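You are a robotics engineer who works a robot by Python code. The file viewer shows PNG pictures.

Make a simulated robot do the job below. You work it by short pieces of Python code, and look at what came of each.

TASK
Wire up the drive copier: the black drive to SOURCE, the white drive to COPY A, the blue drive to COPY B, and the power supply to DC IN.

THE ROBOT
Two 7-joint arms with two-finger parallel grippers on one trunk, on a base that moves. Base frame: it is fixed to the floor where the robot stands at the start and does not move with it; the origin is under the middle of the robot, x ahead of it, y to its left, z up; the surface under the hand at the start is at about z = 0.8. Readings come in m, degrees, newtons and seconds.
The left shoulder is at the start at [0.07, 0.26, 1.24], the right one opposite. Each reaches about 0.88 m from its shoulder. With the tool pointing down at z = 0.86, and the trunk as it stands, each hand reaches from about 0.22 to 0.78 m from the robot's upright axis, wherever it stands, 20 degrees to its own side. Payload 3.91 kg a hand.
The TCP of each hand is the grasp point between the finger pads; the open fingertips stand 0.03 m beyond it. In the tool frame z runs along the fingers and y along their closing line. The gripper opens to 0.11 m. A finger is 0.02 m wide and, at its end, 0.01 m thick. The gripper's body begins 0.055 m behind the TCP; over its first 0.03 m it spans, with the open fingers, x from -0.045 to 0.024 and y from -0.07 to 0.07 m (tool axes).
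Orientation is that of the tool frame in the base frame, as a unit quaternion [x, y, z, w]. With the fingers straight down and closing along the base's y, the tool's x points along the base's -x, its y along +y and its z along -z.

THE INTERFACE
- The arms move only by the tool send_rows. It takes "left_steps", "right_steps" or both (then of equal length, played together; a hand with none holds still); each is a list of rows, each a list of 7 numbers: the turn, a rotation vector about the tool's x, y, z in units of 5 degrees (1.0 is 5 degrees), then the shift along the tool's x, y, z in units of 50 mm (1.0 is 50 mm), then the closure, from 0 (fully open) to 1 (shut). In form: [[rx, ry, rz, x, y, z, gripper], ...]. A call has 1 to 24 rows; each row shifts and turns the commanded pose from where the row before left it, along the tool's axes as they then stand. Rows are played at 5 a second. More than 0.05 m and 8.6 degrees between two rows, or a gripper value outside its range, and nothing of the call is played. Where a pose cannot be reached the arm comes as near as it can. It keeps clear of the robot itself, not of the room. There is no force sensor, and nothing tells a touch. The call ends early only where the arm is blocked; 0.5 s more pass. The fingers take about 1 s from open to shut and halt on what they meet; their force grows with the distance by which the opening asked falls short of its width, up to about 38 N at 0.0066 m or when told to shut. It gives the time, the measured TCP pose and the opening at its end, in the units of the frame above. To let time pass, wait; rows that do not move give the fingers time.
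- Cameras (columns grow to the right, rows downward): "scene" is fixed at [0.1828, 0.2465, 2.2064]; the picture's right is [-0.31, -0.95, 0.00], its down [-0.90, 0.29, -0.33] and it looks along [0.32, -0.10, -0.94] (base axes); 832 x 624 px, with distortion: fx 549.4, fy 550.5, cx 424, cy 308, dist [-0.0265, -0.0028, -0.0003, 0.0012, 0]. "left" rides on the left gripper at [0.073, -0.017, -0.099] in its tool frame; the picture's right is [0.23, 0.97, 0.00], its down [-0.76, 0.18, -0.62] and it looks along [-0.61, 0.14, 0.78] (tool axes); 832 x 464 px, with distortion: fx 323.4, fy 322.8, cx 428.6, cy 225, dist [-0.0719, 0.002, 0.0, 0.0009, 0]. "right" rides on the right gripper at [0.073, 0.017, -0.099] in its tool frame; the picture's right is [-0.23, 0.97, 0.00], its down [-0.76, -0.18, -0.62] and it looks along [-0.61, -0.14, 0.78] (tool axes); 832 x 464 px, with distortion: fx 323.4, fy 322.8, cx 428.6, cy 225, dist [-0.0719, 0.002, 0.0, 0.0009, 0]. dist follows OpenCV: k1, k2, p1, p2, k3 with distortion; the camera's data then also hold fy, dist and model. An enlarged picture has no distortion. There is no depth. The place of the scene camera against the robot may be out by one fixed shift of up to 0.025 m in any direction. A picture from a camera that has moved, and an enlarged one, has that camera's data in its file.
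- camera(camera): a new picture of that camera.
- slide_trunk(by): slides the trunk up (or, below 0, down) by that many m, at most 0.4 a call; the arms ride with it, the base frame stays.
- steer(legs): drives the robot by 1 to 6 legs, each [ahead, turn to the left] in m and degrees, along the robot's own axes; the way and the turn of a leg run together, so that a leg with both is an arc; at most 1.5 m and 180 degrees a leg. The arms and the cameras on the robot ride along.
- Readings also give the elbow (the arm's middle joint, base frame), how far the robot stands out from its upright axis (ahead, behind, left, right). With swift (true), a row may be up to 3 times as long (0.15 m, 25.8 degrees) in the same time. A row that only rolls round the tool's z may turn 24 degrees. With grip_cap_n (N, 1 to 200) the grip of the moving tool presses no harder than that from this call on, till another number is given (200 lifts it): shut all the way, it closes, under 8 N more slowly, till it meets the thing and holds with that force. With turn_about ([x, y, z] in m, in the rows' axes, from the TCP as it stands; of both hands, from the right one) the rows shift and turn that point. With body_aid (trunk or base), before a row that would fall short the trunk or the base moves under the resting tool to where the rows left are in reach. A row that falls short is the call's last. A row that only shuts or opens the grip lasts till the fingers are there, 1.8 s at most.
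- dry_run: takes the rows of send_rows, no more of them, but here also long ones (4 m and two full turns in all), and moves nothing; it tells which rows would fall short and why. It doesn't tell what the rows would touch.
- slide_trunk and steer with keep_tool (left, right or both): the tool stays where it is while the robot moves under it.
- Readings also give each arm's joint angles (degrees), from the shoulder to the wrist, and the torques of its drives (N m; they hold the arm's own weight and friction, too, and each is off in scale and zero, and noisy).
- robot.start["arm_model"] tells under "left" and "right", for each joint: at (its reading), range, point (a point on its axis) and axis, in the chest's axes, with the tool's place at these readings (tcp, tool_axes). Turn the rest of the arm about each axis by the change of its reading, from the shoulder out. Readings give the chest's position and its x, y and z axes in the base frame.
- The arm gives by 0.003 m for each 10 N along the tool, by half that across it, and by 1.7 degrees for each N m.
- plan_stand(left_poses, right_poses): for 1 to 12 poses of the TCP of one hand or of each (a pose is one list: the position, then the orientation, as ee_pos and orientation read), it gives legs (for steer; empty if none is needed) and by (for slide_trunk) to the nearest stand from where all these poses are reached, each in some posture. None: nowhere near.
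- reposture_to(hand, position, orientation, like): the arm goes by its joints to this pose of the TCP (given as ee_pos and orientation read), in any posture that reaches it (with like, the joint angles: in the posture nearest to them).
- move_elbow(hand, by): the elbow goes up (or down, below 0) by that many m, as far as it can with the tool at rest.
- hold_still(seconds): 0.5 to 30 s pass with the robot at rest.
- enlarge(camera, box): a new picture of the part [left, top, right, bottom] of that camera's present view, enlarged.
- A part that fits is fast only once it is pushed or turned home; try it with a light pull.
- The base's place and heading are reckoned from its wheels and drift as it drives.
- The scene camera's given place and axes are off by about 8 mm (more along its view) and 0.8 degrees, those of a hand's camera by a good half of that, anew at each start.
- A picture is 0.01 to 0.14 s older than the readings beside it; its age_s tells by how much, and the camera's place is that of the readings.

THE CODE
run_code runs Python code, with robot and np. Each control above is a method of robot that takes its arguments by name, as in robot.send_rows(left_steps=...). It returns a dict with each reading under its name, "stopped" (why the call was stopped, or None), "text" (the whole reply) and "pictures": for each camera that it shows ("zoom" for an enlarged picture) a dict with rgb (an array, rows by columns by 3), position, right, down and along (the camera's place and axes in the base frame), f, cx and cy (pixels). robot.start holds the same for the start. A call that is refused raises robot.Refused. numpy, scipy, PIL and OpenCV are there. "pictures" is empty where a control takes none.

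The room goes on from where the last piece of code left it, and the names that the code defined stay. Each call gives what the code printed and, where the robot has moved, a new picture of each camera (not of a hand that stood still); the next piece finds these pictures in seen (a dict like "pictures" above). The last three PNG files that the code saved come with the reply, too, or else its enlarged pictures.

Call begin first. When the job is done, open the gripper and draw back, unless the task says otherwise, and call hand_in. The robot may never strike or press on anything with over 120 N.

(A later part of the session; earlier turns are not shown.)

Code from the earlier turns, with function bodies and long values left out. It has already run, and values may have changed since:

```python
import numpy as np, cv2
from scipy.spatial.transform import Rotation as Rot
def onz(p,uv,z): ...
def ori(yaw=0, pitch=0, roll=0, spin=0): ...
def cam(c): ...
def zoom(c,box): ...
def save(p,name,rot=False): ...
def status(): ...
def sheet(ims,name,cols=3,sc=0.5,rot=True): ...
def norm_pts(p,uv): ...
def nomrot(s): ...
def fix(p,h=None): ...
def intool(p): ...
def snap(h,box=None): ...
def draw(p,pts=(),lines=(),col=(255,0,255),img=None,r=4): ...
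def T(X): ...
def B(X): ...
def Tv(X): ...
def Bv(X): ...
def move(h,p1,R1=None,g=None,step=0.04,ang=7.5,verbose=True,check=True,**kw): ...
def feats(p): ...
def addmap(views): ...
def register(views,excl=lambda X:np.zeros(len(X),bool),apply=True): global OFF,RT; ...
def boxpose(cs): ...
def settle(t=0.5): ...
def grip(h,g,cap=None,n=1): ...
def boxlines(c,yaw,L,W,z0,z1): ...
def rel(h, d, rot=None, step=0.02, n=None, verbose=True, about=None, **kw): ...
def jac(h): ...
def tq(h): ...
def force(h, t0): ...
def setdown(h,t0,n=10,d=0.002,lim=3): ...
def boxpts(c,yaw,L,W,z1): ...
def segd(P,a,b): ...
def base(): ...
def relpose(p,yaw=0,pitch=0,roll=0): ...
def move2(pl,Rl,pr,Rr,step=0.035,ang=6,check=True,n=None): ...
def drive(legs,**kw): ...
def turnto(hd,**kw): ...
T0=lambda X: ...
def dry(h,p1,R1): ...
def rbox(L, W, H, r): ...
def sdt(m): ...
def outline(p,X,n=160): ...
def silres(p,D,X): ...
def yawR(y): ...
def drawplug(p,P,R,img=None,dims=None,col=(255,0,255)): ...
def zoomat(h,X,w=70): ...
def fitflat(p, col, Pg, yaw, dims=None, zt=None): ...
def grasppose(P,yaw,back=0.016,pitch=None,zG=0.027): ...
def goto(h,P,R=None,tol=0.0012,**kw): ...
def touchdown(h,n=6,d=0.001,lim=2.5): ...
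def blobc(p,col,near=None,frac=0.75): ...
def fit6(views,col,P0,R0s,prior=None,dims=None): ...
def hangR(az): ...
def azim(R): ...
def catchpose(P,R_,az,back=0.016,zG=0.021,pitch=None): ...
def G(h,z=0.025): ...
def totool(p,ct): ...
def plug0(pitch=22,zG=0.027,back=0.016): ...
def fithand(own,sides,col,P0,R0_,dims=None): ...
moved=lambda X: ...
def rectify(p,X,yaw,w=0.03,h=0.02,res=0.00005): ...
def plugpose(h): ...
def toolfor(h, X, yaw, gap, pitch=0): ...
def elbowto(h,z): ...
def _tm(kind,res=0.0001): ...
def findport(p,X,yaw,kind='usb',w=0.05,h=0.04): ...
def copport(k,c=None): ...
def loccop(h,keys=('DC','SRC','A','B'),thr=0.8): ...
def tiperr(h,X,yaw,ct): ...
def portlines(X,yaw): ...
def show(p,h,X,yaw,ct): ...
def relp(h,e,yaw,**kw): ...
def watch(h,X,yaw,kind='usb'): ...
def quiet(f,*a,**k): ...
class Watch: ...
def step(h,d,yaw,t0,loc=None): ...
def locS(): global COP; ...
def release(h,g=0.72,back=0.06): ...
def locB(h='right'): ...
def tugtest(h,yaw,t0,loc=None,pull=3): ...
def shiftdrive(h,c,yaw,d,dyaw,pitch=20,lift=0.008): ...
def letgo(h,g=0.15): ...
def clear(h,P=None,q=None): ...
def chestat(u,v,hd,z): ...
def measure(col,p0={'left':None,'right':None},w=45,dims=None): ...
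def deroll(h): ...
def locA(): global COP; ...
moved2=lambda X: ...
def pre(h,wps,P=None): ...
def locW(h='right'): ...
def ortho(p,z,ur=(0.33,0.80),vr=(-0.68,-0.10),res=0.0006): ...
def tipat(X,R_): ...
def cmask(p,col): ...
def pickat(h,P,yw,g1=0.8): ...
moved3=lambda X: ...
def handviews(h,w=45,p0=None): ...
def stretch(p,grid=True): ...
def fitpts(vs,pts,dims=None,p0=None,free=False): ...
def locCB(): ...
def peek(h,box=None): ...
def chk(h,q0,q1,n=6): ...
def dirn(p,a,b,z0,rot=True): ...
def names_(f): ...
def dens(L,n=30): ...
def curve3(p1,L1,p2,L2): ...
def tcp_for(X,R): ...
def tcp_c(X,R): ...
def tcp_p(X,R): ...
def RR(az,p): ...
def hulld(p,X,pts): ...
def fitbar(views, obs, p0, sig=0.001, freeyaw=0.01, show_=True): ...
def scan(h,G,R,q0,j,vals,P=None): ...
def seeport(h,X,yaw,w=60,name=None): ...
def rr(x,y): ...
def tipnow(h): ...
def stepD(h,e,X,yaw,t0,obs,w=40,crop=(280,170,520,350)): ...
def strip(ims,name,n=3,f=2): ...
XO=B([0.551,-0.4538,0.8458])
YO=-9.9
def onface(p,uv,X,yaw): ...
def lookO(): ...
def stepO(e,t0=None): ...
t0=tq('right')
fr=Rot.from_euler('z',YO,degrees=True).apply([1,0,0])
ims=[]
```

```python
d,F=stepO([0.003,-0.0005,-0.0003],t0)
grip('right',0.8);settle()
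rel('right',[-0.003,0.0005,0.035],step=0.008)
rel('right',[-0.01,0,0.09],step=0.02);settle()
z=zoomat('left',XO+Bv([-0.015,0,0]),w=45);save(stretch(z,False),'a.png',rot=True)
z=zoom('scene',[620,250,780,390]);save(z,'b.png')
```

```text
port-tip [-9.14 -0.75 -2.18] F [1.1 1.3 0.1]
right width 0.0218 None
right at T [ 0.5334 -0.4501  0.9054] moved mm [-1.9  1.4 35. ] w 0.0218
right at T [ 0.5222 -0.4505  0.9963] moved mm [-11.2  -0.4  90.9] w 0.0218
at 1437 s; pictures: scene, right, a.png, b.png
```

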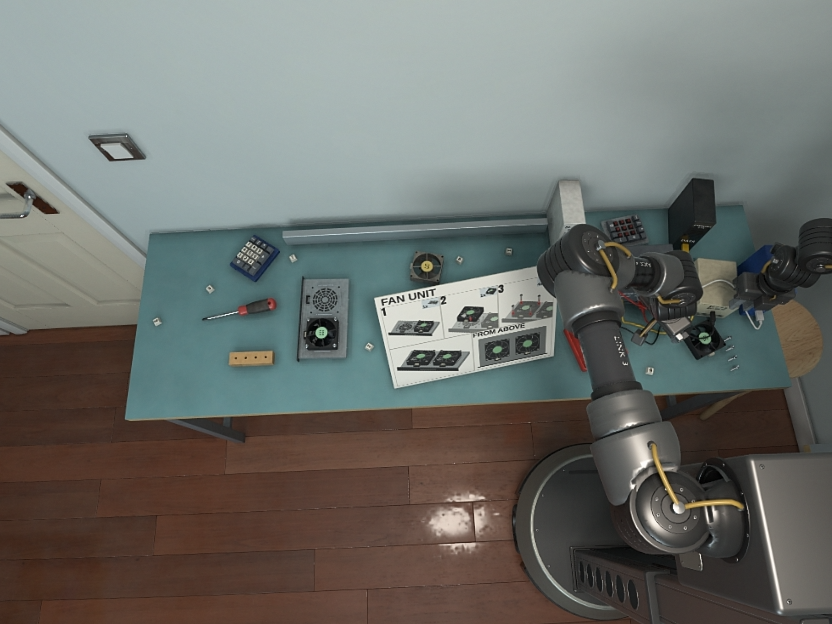

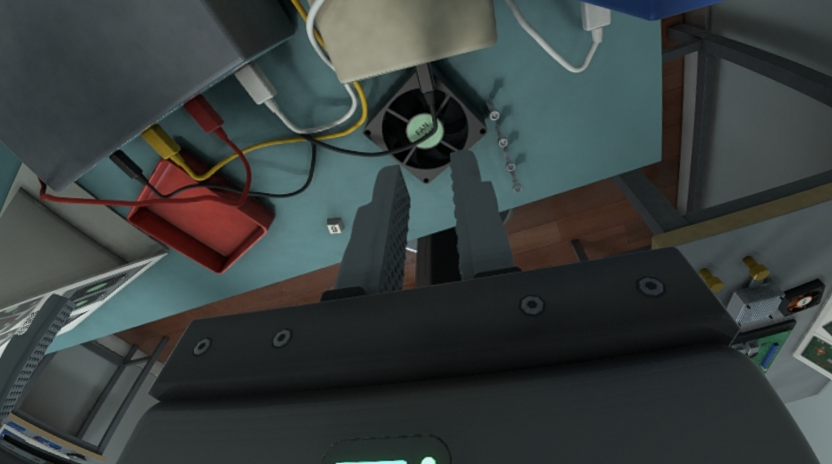

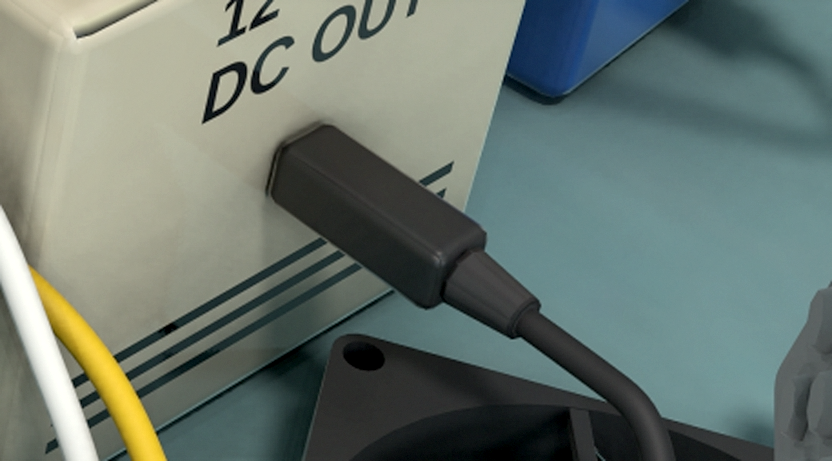

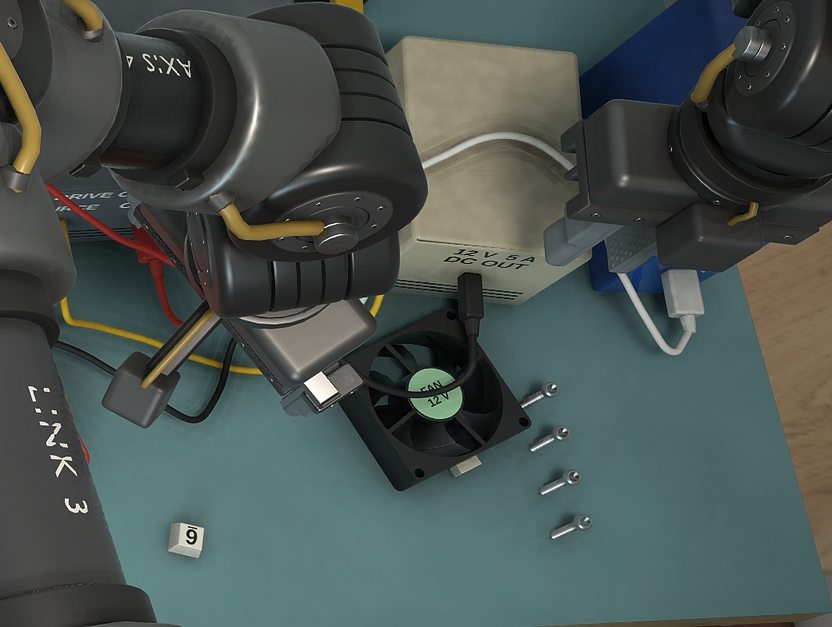

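```python
for P_,R_ in [(B([0.50,-0.47,1.08]),ori(160,0)),(B([0.48,-0.48,1.09]),ori(100,8)),(B([0.47,-0.47,1.07]),ori(40,12))]:
    move('right',P_,R_,g=0.0,step=0.025,ang=7)
settle()
ims=[]
for h,X,w in [('left',[0.745,-0.085,0.845],45),('left',[0.59,-0.168,0.845],55),('left',[0.59,-0.221,0.845],55),('left',[0.59,-0.275,0.845],55),('left',[0.59,-0.328,0.845],50),('right',[0.745,-0.405,0.845],40),('right',[0.54,-0.578,0.845],50),('right',[0.545,-0.453,0.845],50)]:
    z=zoomat(h,B(X),w=w);ims.append(stretch(z,False))
sheet(ims[:4],'a.png',cols=2,sc=0.9);sheet(ims[4:],'b.png',cols=2,sc=0.9)
```

```text
right at T [ 0.501  -0.4684  1.0793] err mm [ 1.   1.6 -0.7] deg [-0.3 -0.3  0.2] w 0.11 q [  93   26 -112  106  -69   -3    6]
right at T [ 0.4785 -0.4811  1.0906] err mm [-1.5 -1.1  0.6] deg [ 0.   0.3 -0.3] w 0.11 q [  89   35 -105  110  -68   -2   62]
right at T [ 0.4727 -0.4699  1.0707] err mm [2.7 0.1 0.7] deg [ 0.1 -0.1  0.3] w 0.11 q [  82   37 -102  117  -68  -20  125]
at 1444 s; pictures: scene, right, a.png, b.png
```

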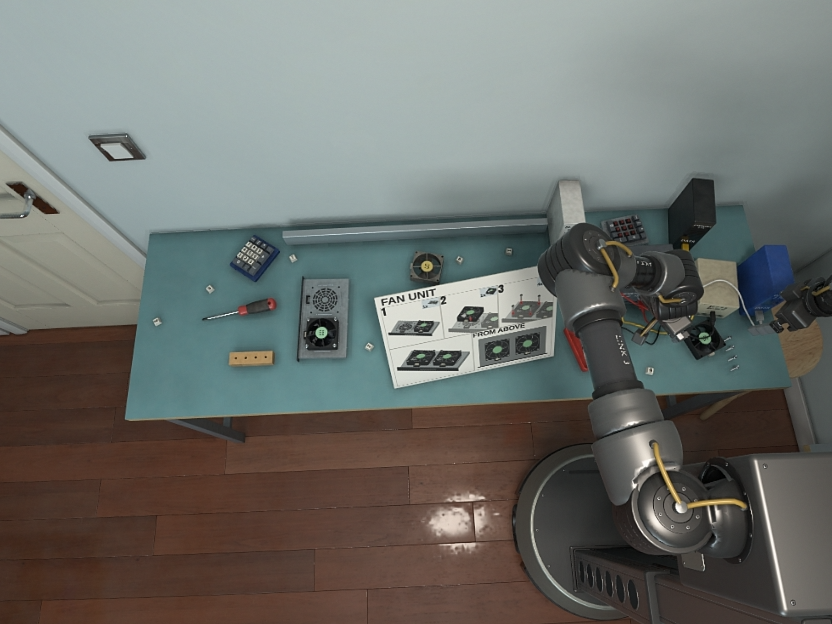

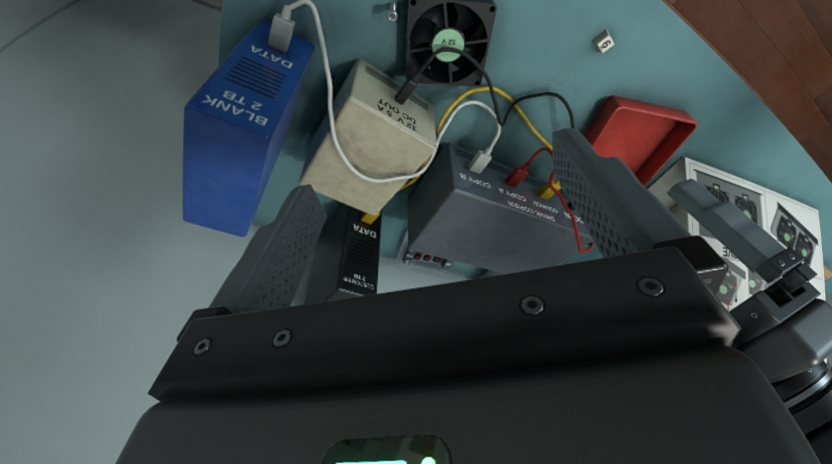

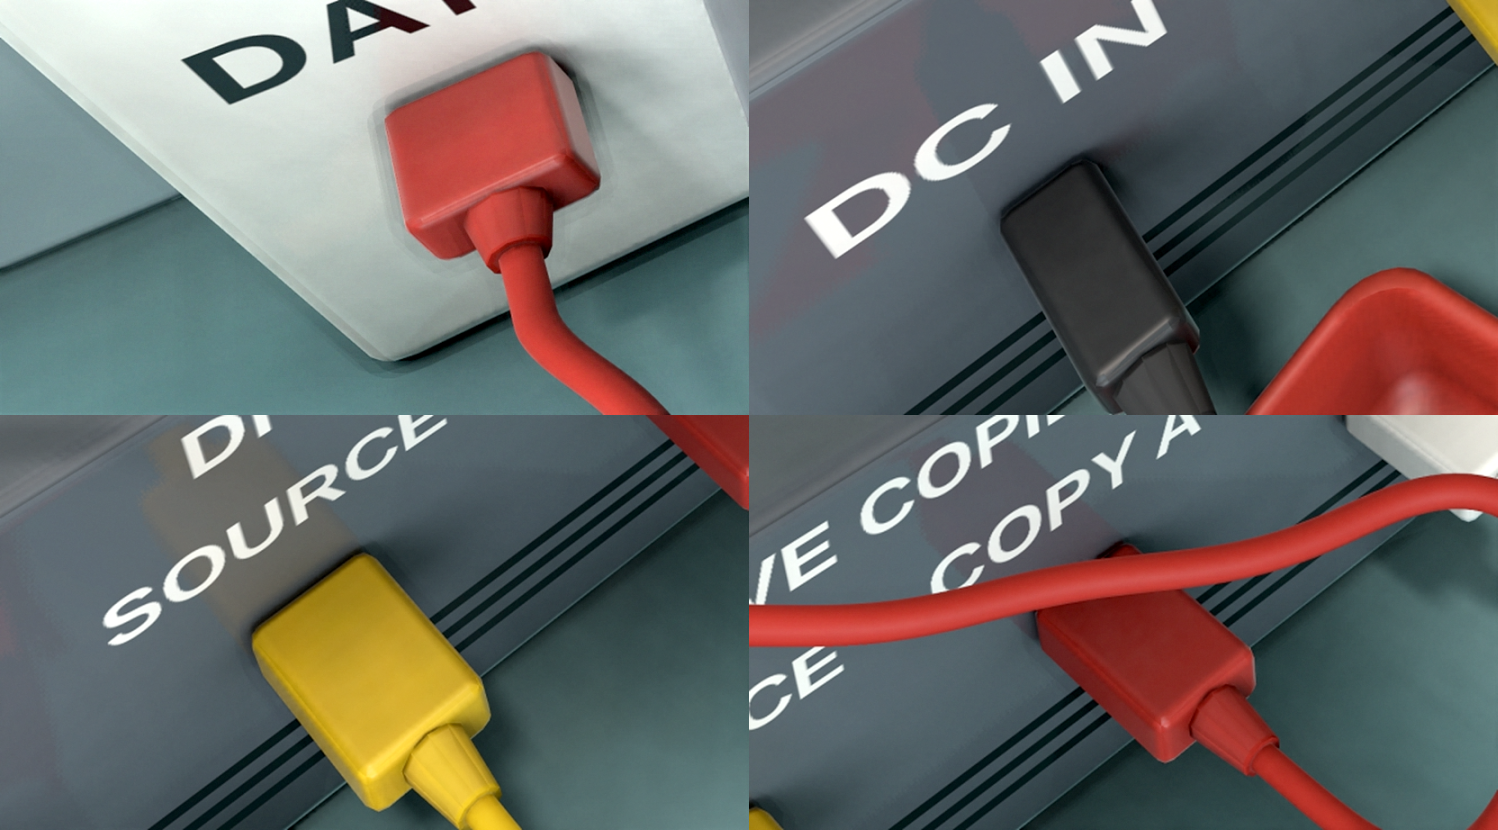

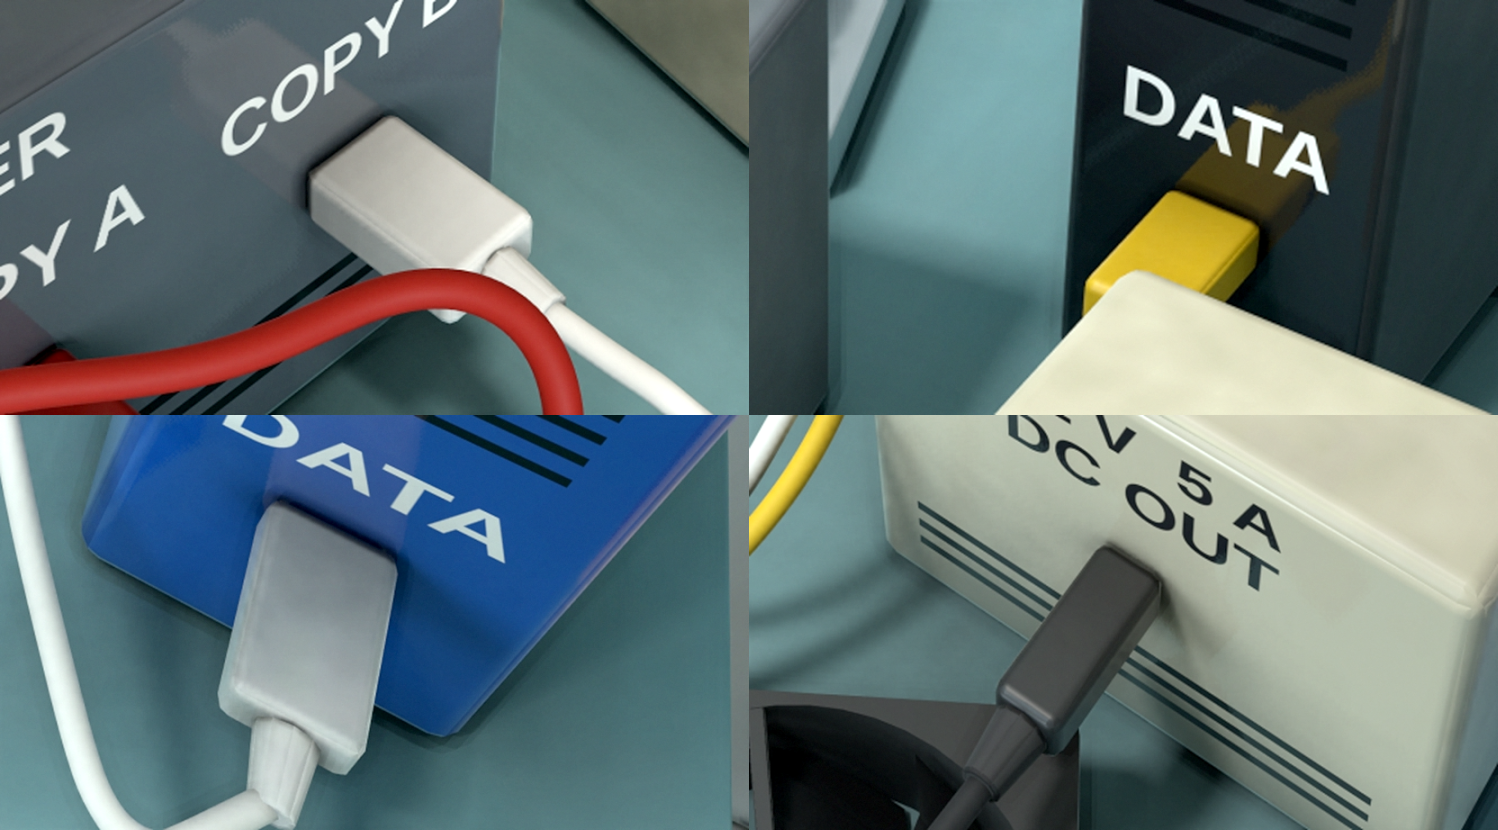

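```python
PL_,RL_=B([0.42,-0.14,1.25]),ori(-45,25);PR_,RR_=B([0.42,-0.42,1.25]),ori(40,25)
pre('left',[(PL_,RL_)]);pre('right',[(PR_,RR_)])
move('left',B([0.47,-0.22,1.14]),ori(-55,20),g=0.0,step=0.025)
move2(PL_,RL_,PR_,RR_,step=0.025,ang=5);settle(2.0);status()
s0=robot.start['pictures']['scene']['rgb'];s1=cam('scene')['rgb']
c=lambda a:cv2.resize(a[150:440,110:832],None,fx=2,fy=2,interpolation=cv2.INTER_CUBIC)
save(np.concatenate([c(s0),c(s1)],0),'a.png')
z=zoom('scene',[535,225,600,275]);save(z,'b.png')
```

```text
[ 0.42 -0.14  1.25] [ 129   23 -128  144  -41  -17  157] 0.01 0 [0.39 0.11 1.64] {'upper': 532, 'fore': 459, 'wrist': 350, 'body': 284, 'cam': 355, 'fing': 223}
[ 0.42 -0.42  1.25] [ 123   30 -119  144  -52  -15  156] 0.0 0 [ 0.37 -0.7   1.6 ] {'upper': 765, 'fore': 648, 'wrist': 545, 'body': 479, 'cam': 579, 'fing': 437}
left at T [ 0.471  -0.2223  1.1365] err mm [ 1.  -2.3 -3.5] deg [-0.2  0.1 -0.2] w 0.1101 q [ 100   16 -111  120  -56  -16  136]
left at T [ 0.4244 -0.14    1.2502] err [4.4 0.  0.2] w 0.1101 q [ 132   22 -130  144  -38  -15  157] elb [0.38 0.11 1.65]
right at T [ 0.4219 -0.418   1.2507] err [1.9 2.  0.7] w 0.11 q [ 132   26 -130  144  -40  -15  156] elb [ 0.35 -0.67  1.64]
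left [ 0.4226 -0.1404  1.2507] 0.1101 [132.2, 21.6, -130.2, 143.8, -37.8, -15.2, 156.9] elbow [0.3759 0.1072 1.6515]
right [ 0.42   -0.4187  1.2516] 0.11 [131.7, 25.6, -129.9, 143.9, -40.2, -14.8, 156.0] elbow [ 0.352  -0.6721  1.641 ]
[-0.0154, -0.2591, -15.4] [-0.0146, -0.2609, 1.4246] [-0.934, 0.005] [0.467, 0.284, 0.458, 0.482]
at 1450 s; pictures: scene, right, left, a.png, b.png
```

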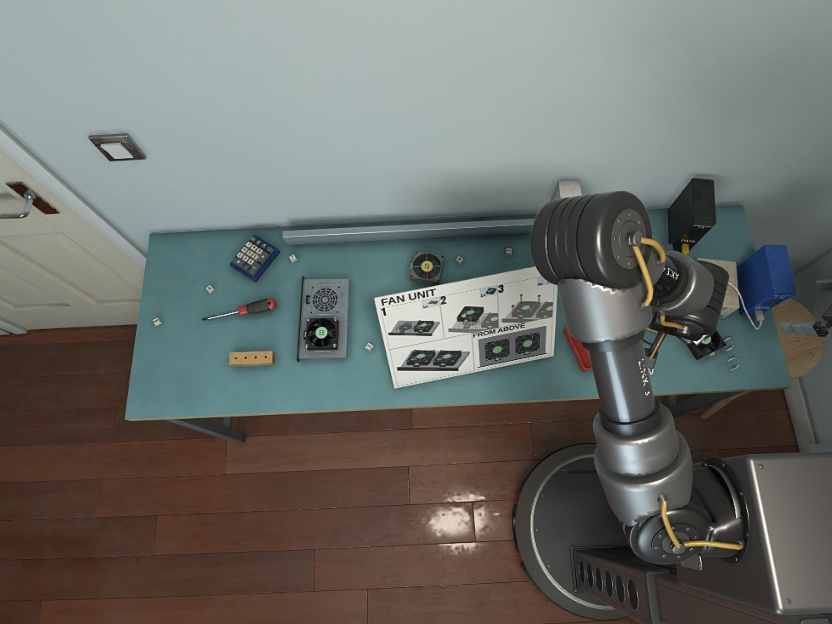

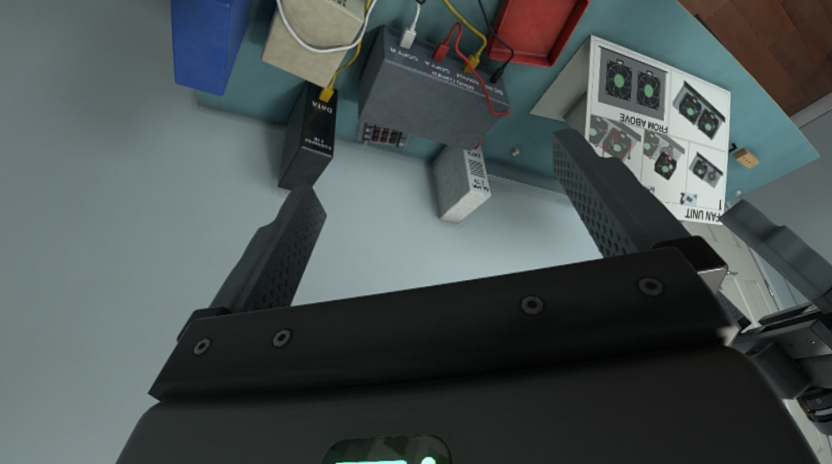

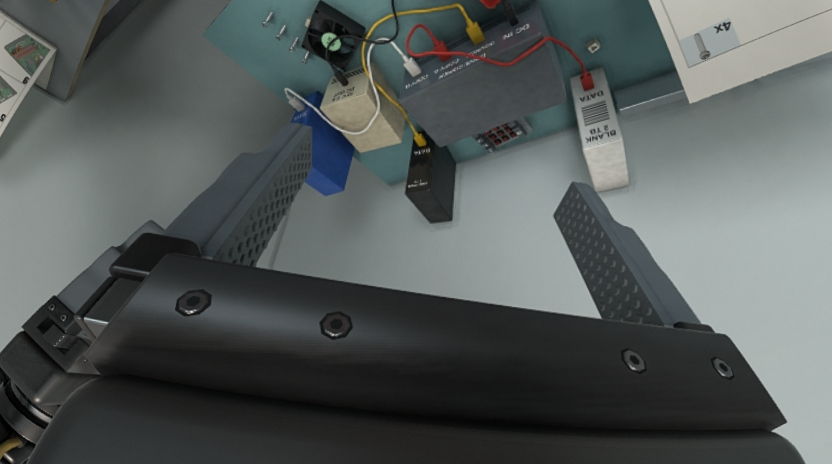

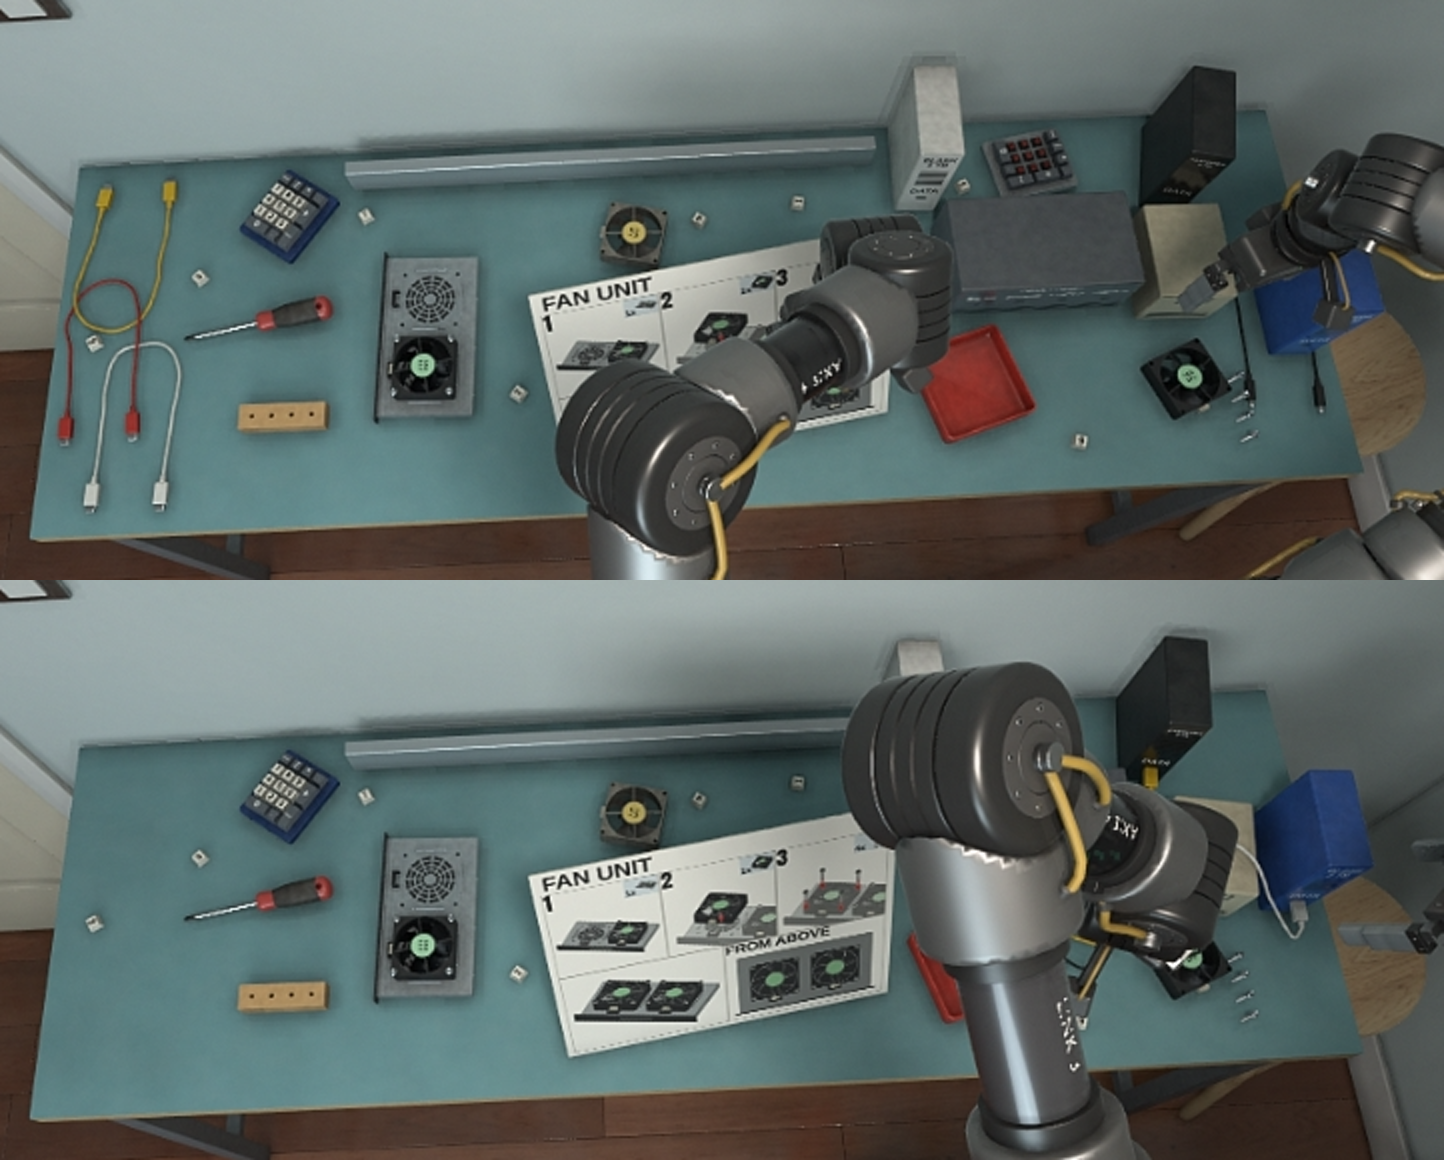

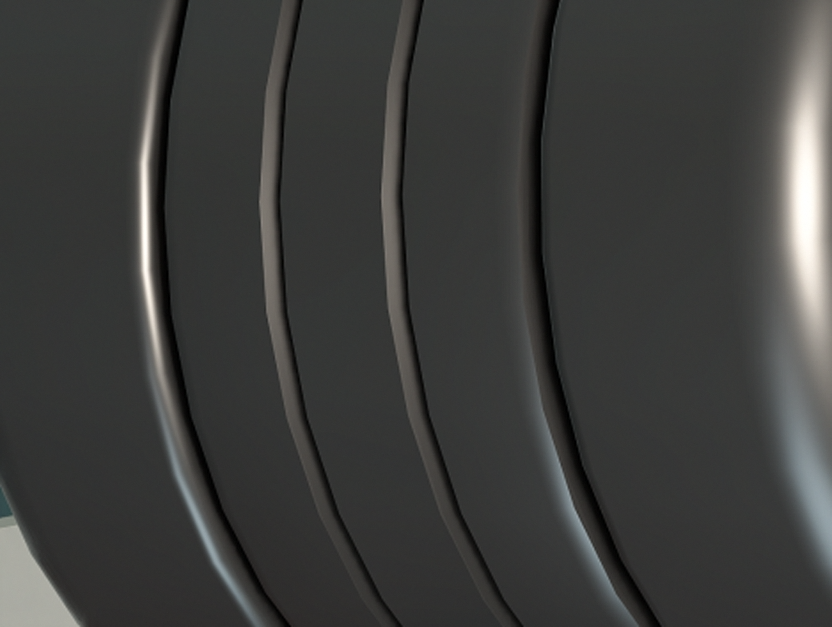

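```python
Pv,Rv=B([0.64,-0.11,1.21]),ori(-45,-5)
pre('left',[(Pv,Rv)])
move('left',Pv,Rv,step=0.025,ang=5);settle();print(clear('left'))
z=zoomat('left',B([0.742,-0.085,0.845]),w=35);save(stretch(z,False),'a.png',rot=True)
p=snap('left');save(p,'b.png',rot=True)
```

```text
[ 0.64 -0.11  1.21] [ 111    6 -129   69  -67   34  107] 0.0 17 [0.46 0.   1.54] {'upper': 439, 'fore': 375, 'wrist': 254, 'body': 209, 'cam': 237, 'fing': 136}
left at T [ 0.6376 -0.1099  1.211 ] err mm [-2.4  0.1  1. ] deg [-0.2  0.1 -0.1] w 0.1101 q [ 112    6 -132   70  -64   35  109]
{'upper': 446, 'fore': 374, 'wrist': 254, 'body': 209, 'cam': 238, 'fing': 136}
at 1453 s; pictures: scene, left, a.png, b.png
```

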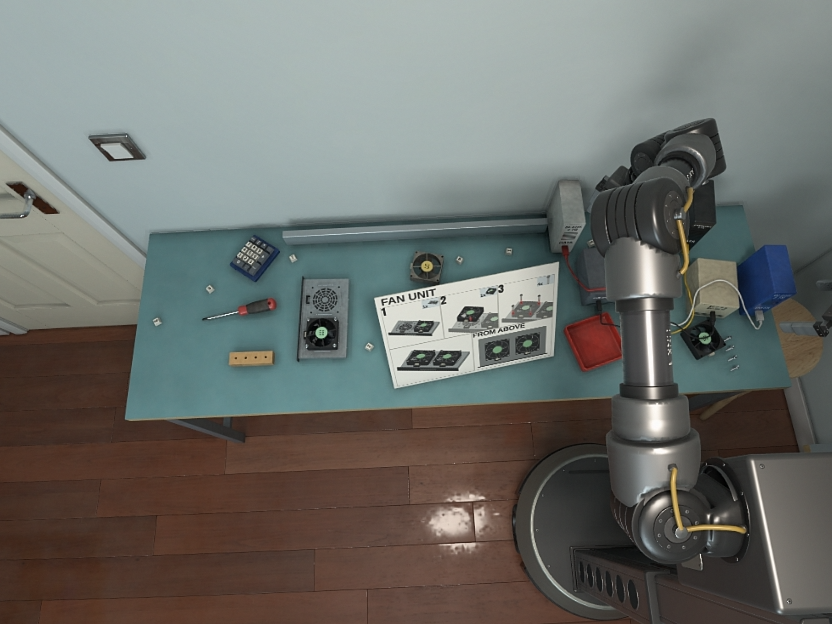

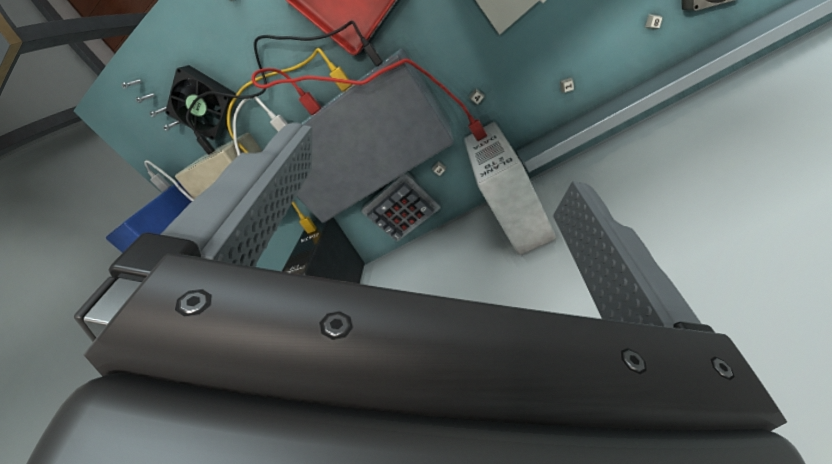

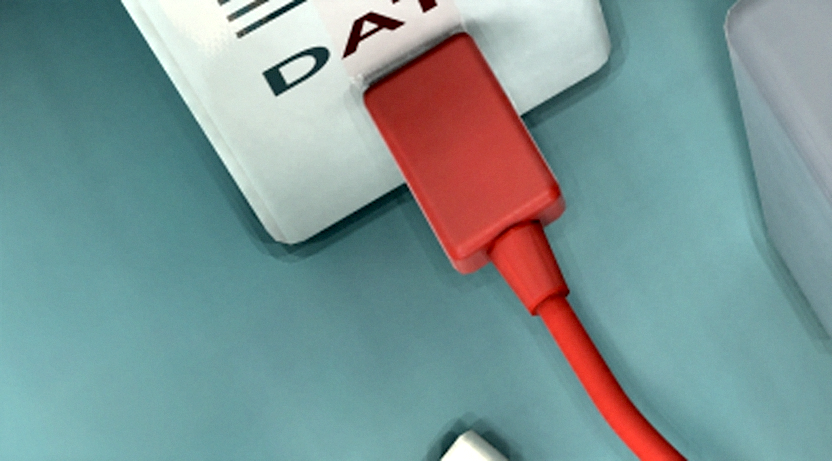

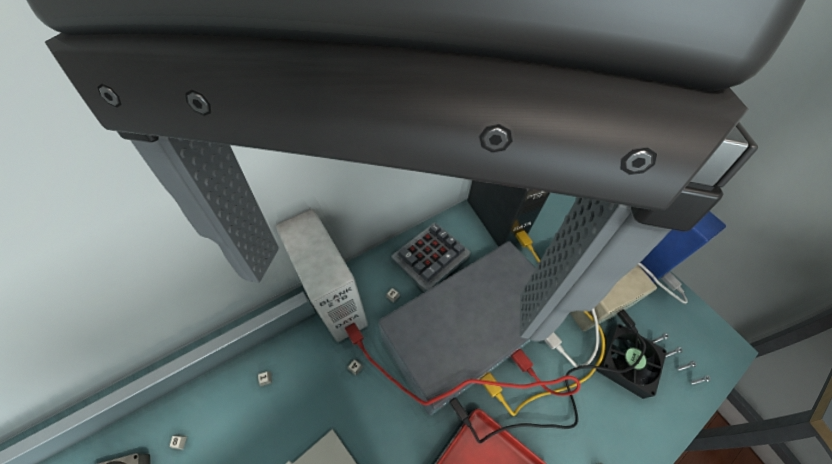

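```python
z=zoomat('left',B([0.585,-0.272,0.845]),w=60);save(stretch(z,False),'c.png',rot=True)
move('left',B([0.47,-0.10,1.24]),ori(-45,20),step=0.025,ang=5) if False else None
S0=robot.start['pictures']['scene'];S1=cam('scene')
def big(a,box=(655,165,805,340),f=5): return cv2.resize(a[box[1]:box[3],box[0]:box[2]],None,fx=f,fy=f,interpolation=cv2.INTER_CUBIC)
save(np.concatenate([big(S0['rgb']),big(S1['rgb'])],1),'a.png')
```

```text
at 1453 s; pictures: c.png, a.png
```

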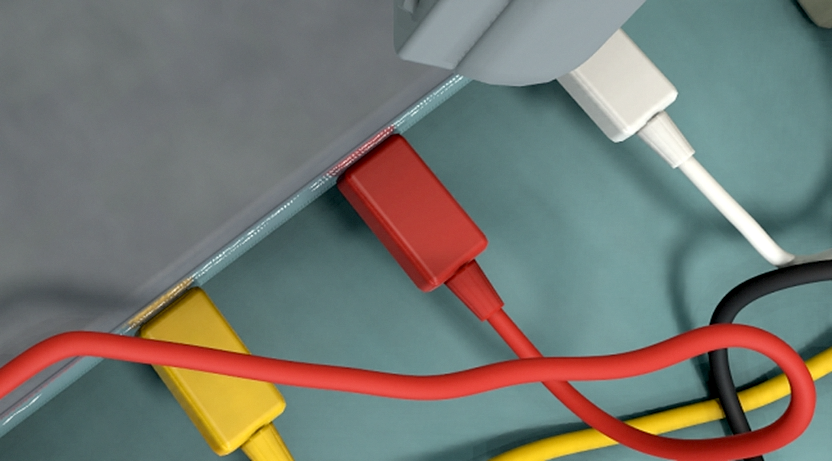

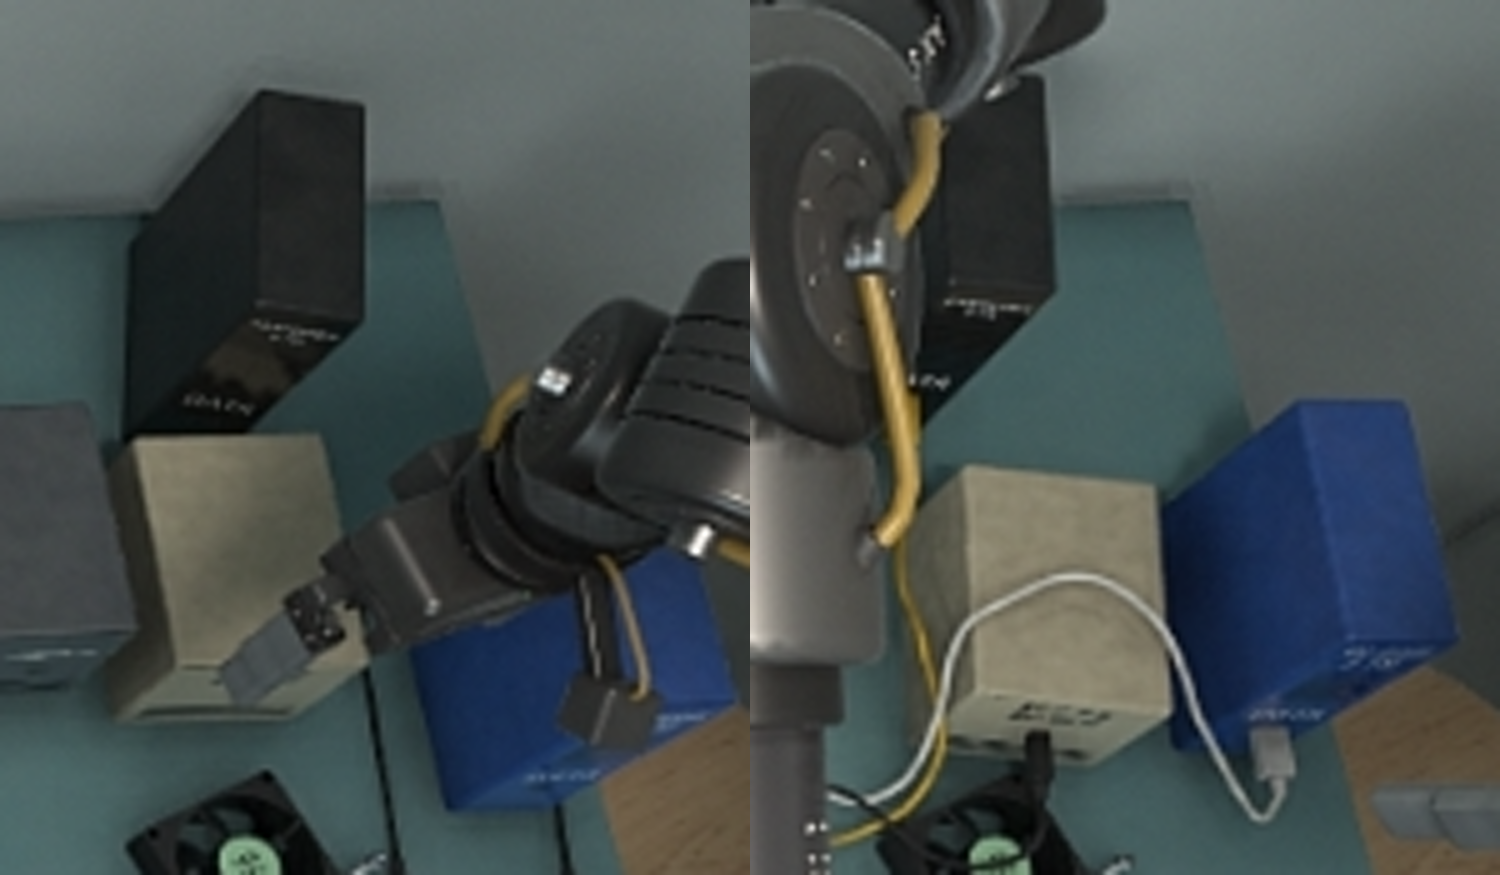

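```python
def w_(uv,z): return T(onz(S1,(655+uv[0]/5-0.4,165+uv[1]/5-0.4),z))
def shift(n,A,Bq,zs):
    a=np.array([w_(p,z) for p,z in zip(A,zs)]);b=np.array([w_(p,z) for p,z in zip(Bq,zs)])
    print(n,'corner shifts mm',np.linalg.norm(b-a,axis=1).round(3)*1000,'mean',round(np.linalg.norm((b-a).mean(0))*1000,1))
shift('psu',[(135,438),(320,435),(368,660),(172,667)],[(217,468),(407,484),(421,708),(222,693)],[0.885]*4)
shift('blue',[(737,705),(450,808)],[(708,638),(425,748)],[0.968,0.802])
shift('black',[(363,320),(255,300),(363,105)],[(305,290),(198,278),(293,78)],[0.968]*3)
move('left',B([0.45,-0.13,1.25]),ori(-45,25),g=0.0,step=0.025,ang=5)
settle(3.0);status()
z=zoom('scene',[670,220,800,380]);save(z,'a.png')
```

```text
psu corner shifts mm [45. 50. 35. 28.] mean 38.9
blue corner shifts mm [35. 35.] mean 35.1
black corner shifts mm [32. 30. 38.] mean 33.1
left at T [ 0.4491 -0.1308  1.2511] err mm [-0.9 -0.8  1.1] deg [ 0.1 -0.   0.4] w 0.1101 q [ 119   32 -112  139  -56  -11  152]
left [ 0.4489 -0.131   1.2507] 0.1101 [119.3, 31.4, -112.3, 139.4, -55.8, -10.7, 152.4] elbow [0.3974 0.1641 1.5772]
right [ 0.4193 -0.4191  1.2499] 0.11 [131.6, 25.6, -129.9, 143.9, -40.2, -14.8, 156.0] elbow [ 0.3497 -0.6723  1.6435]
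[-0.0154, -0.2591, -15.4] [-0.0146, -0.2611, 1.4241] [-0.934, 0.005] [0.489, 0.284, 0.507, 0.482]
at 1459 s; pictures: scene, left, a.png
```

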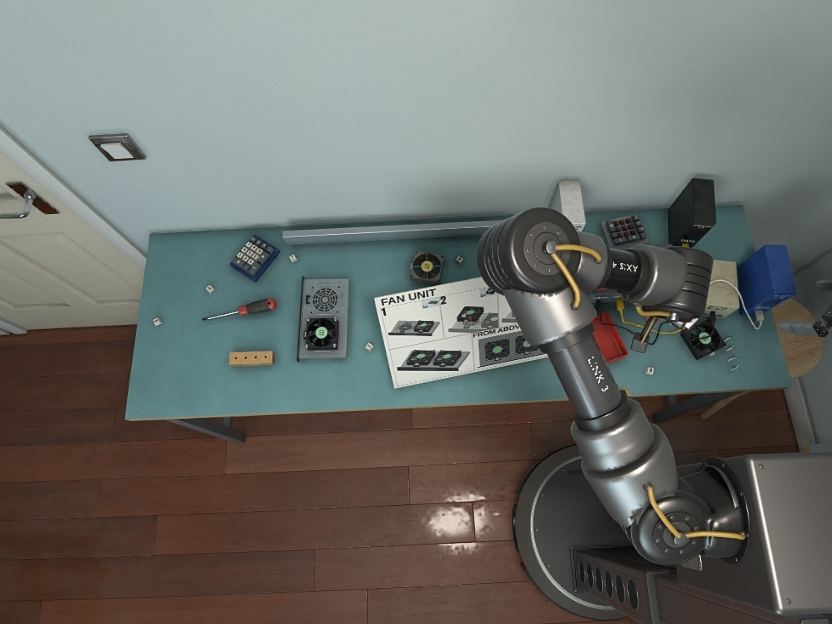

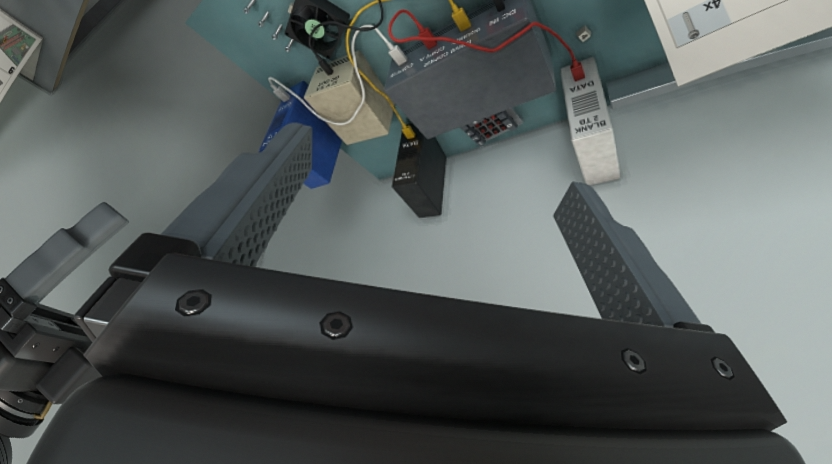

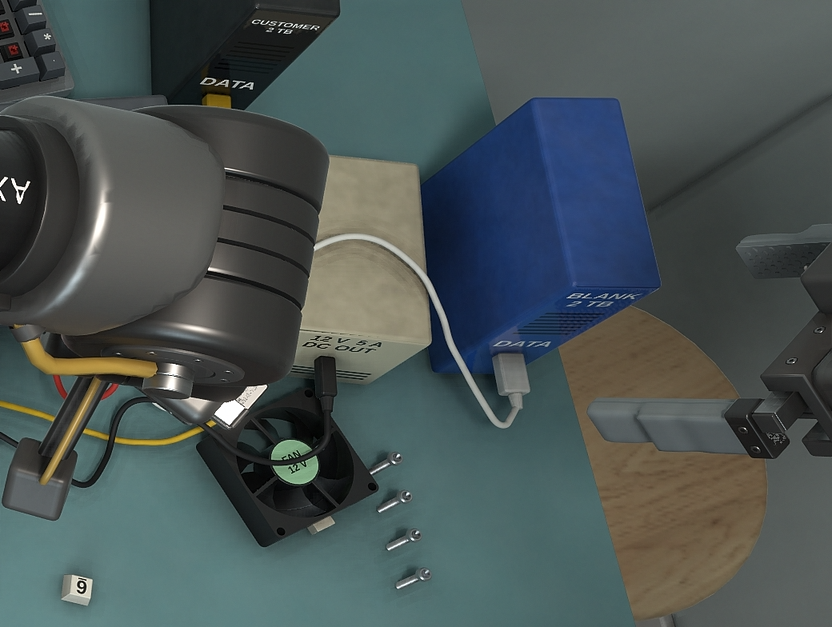

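Request:
hand_in()

```text
Handed in.
```

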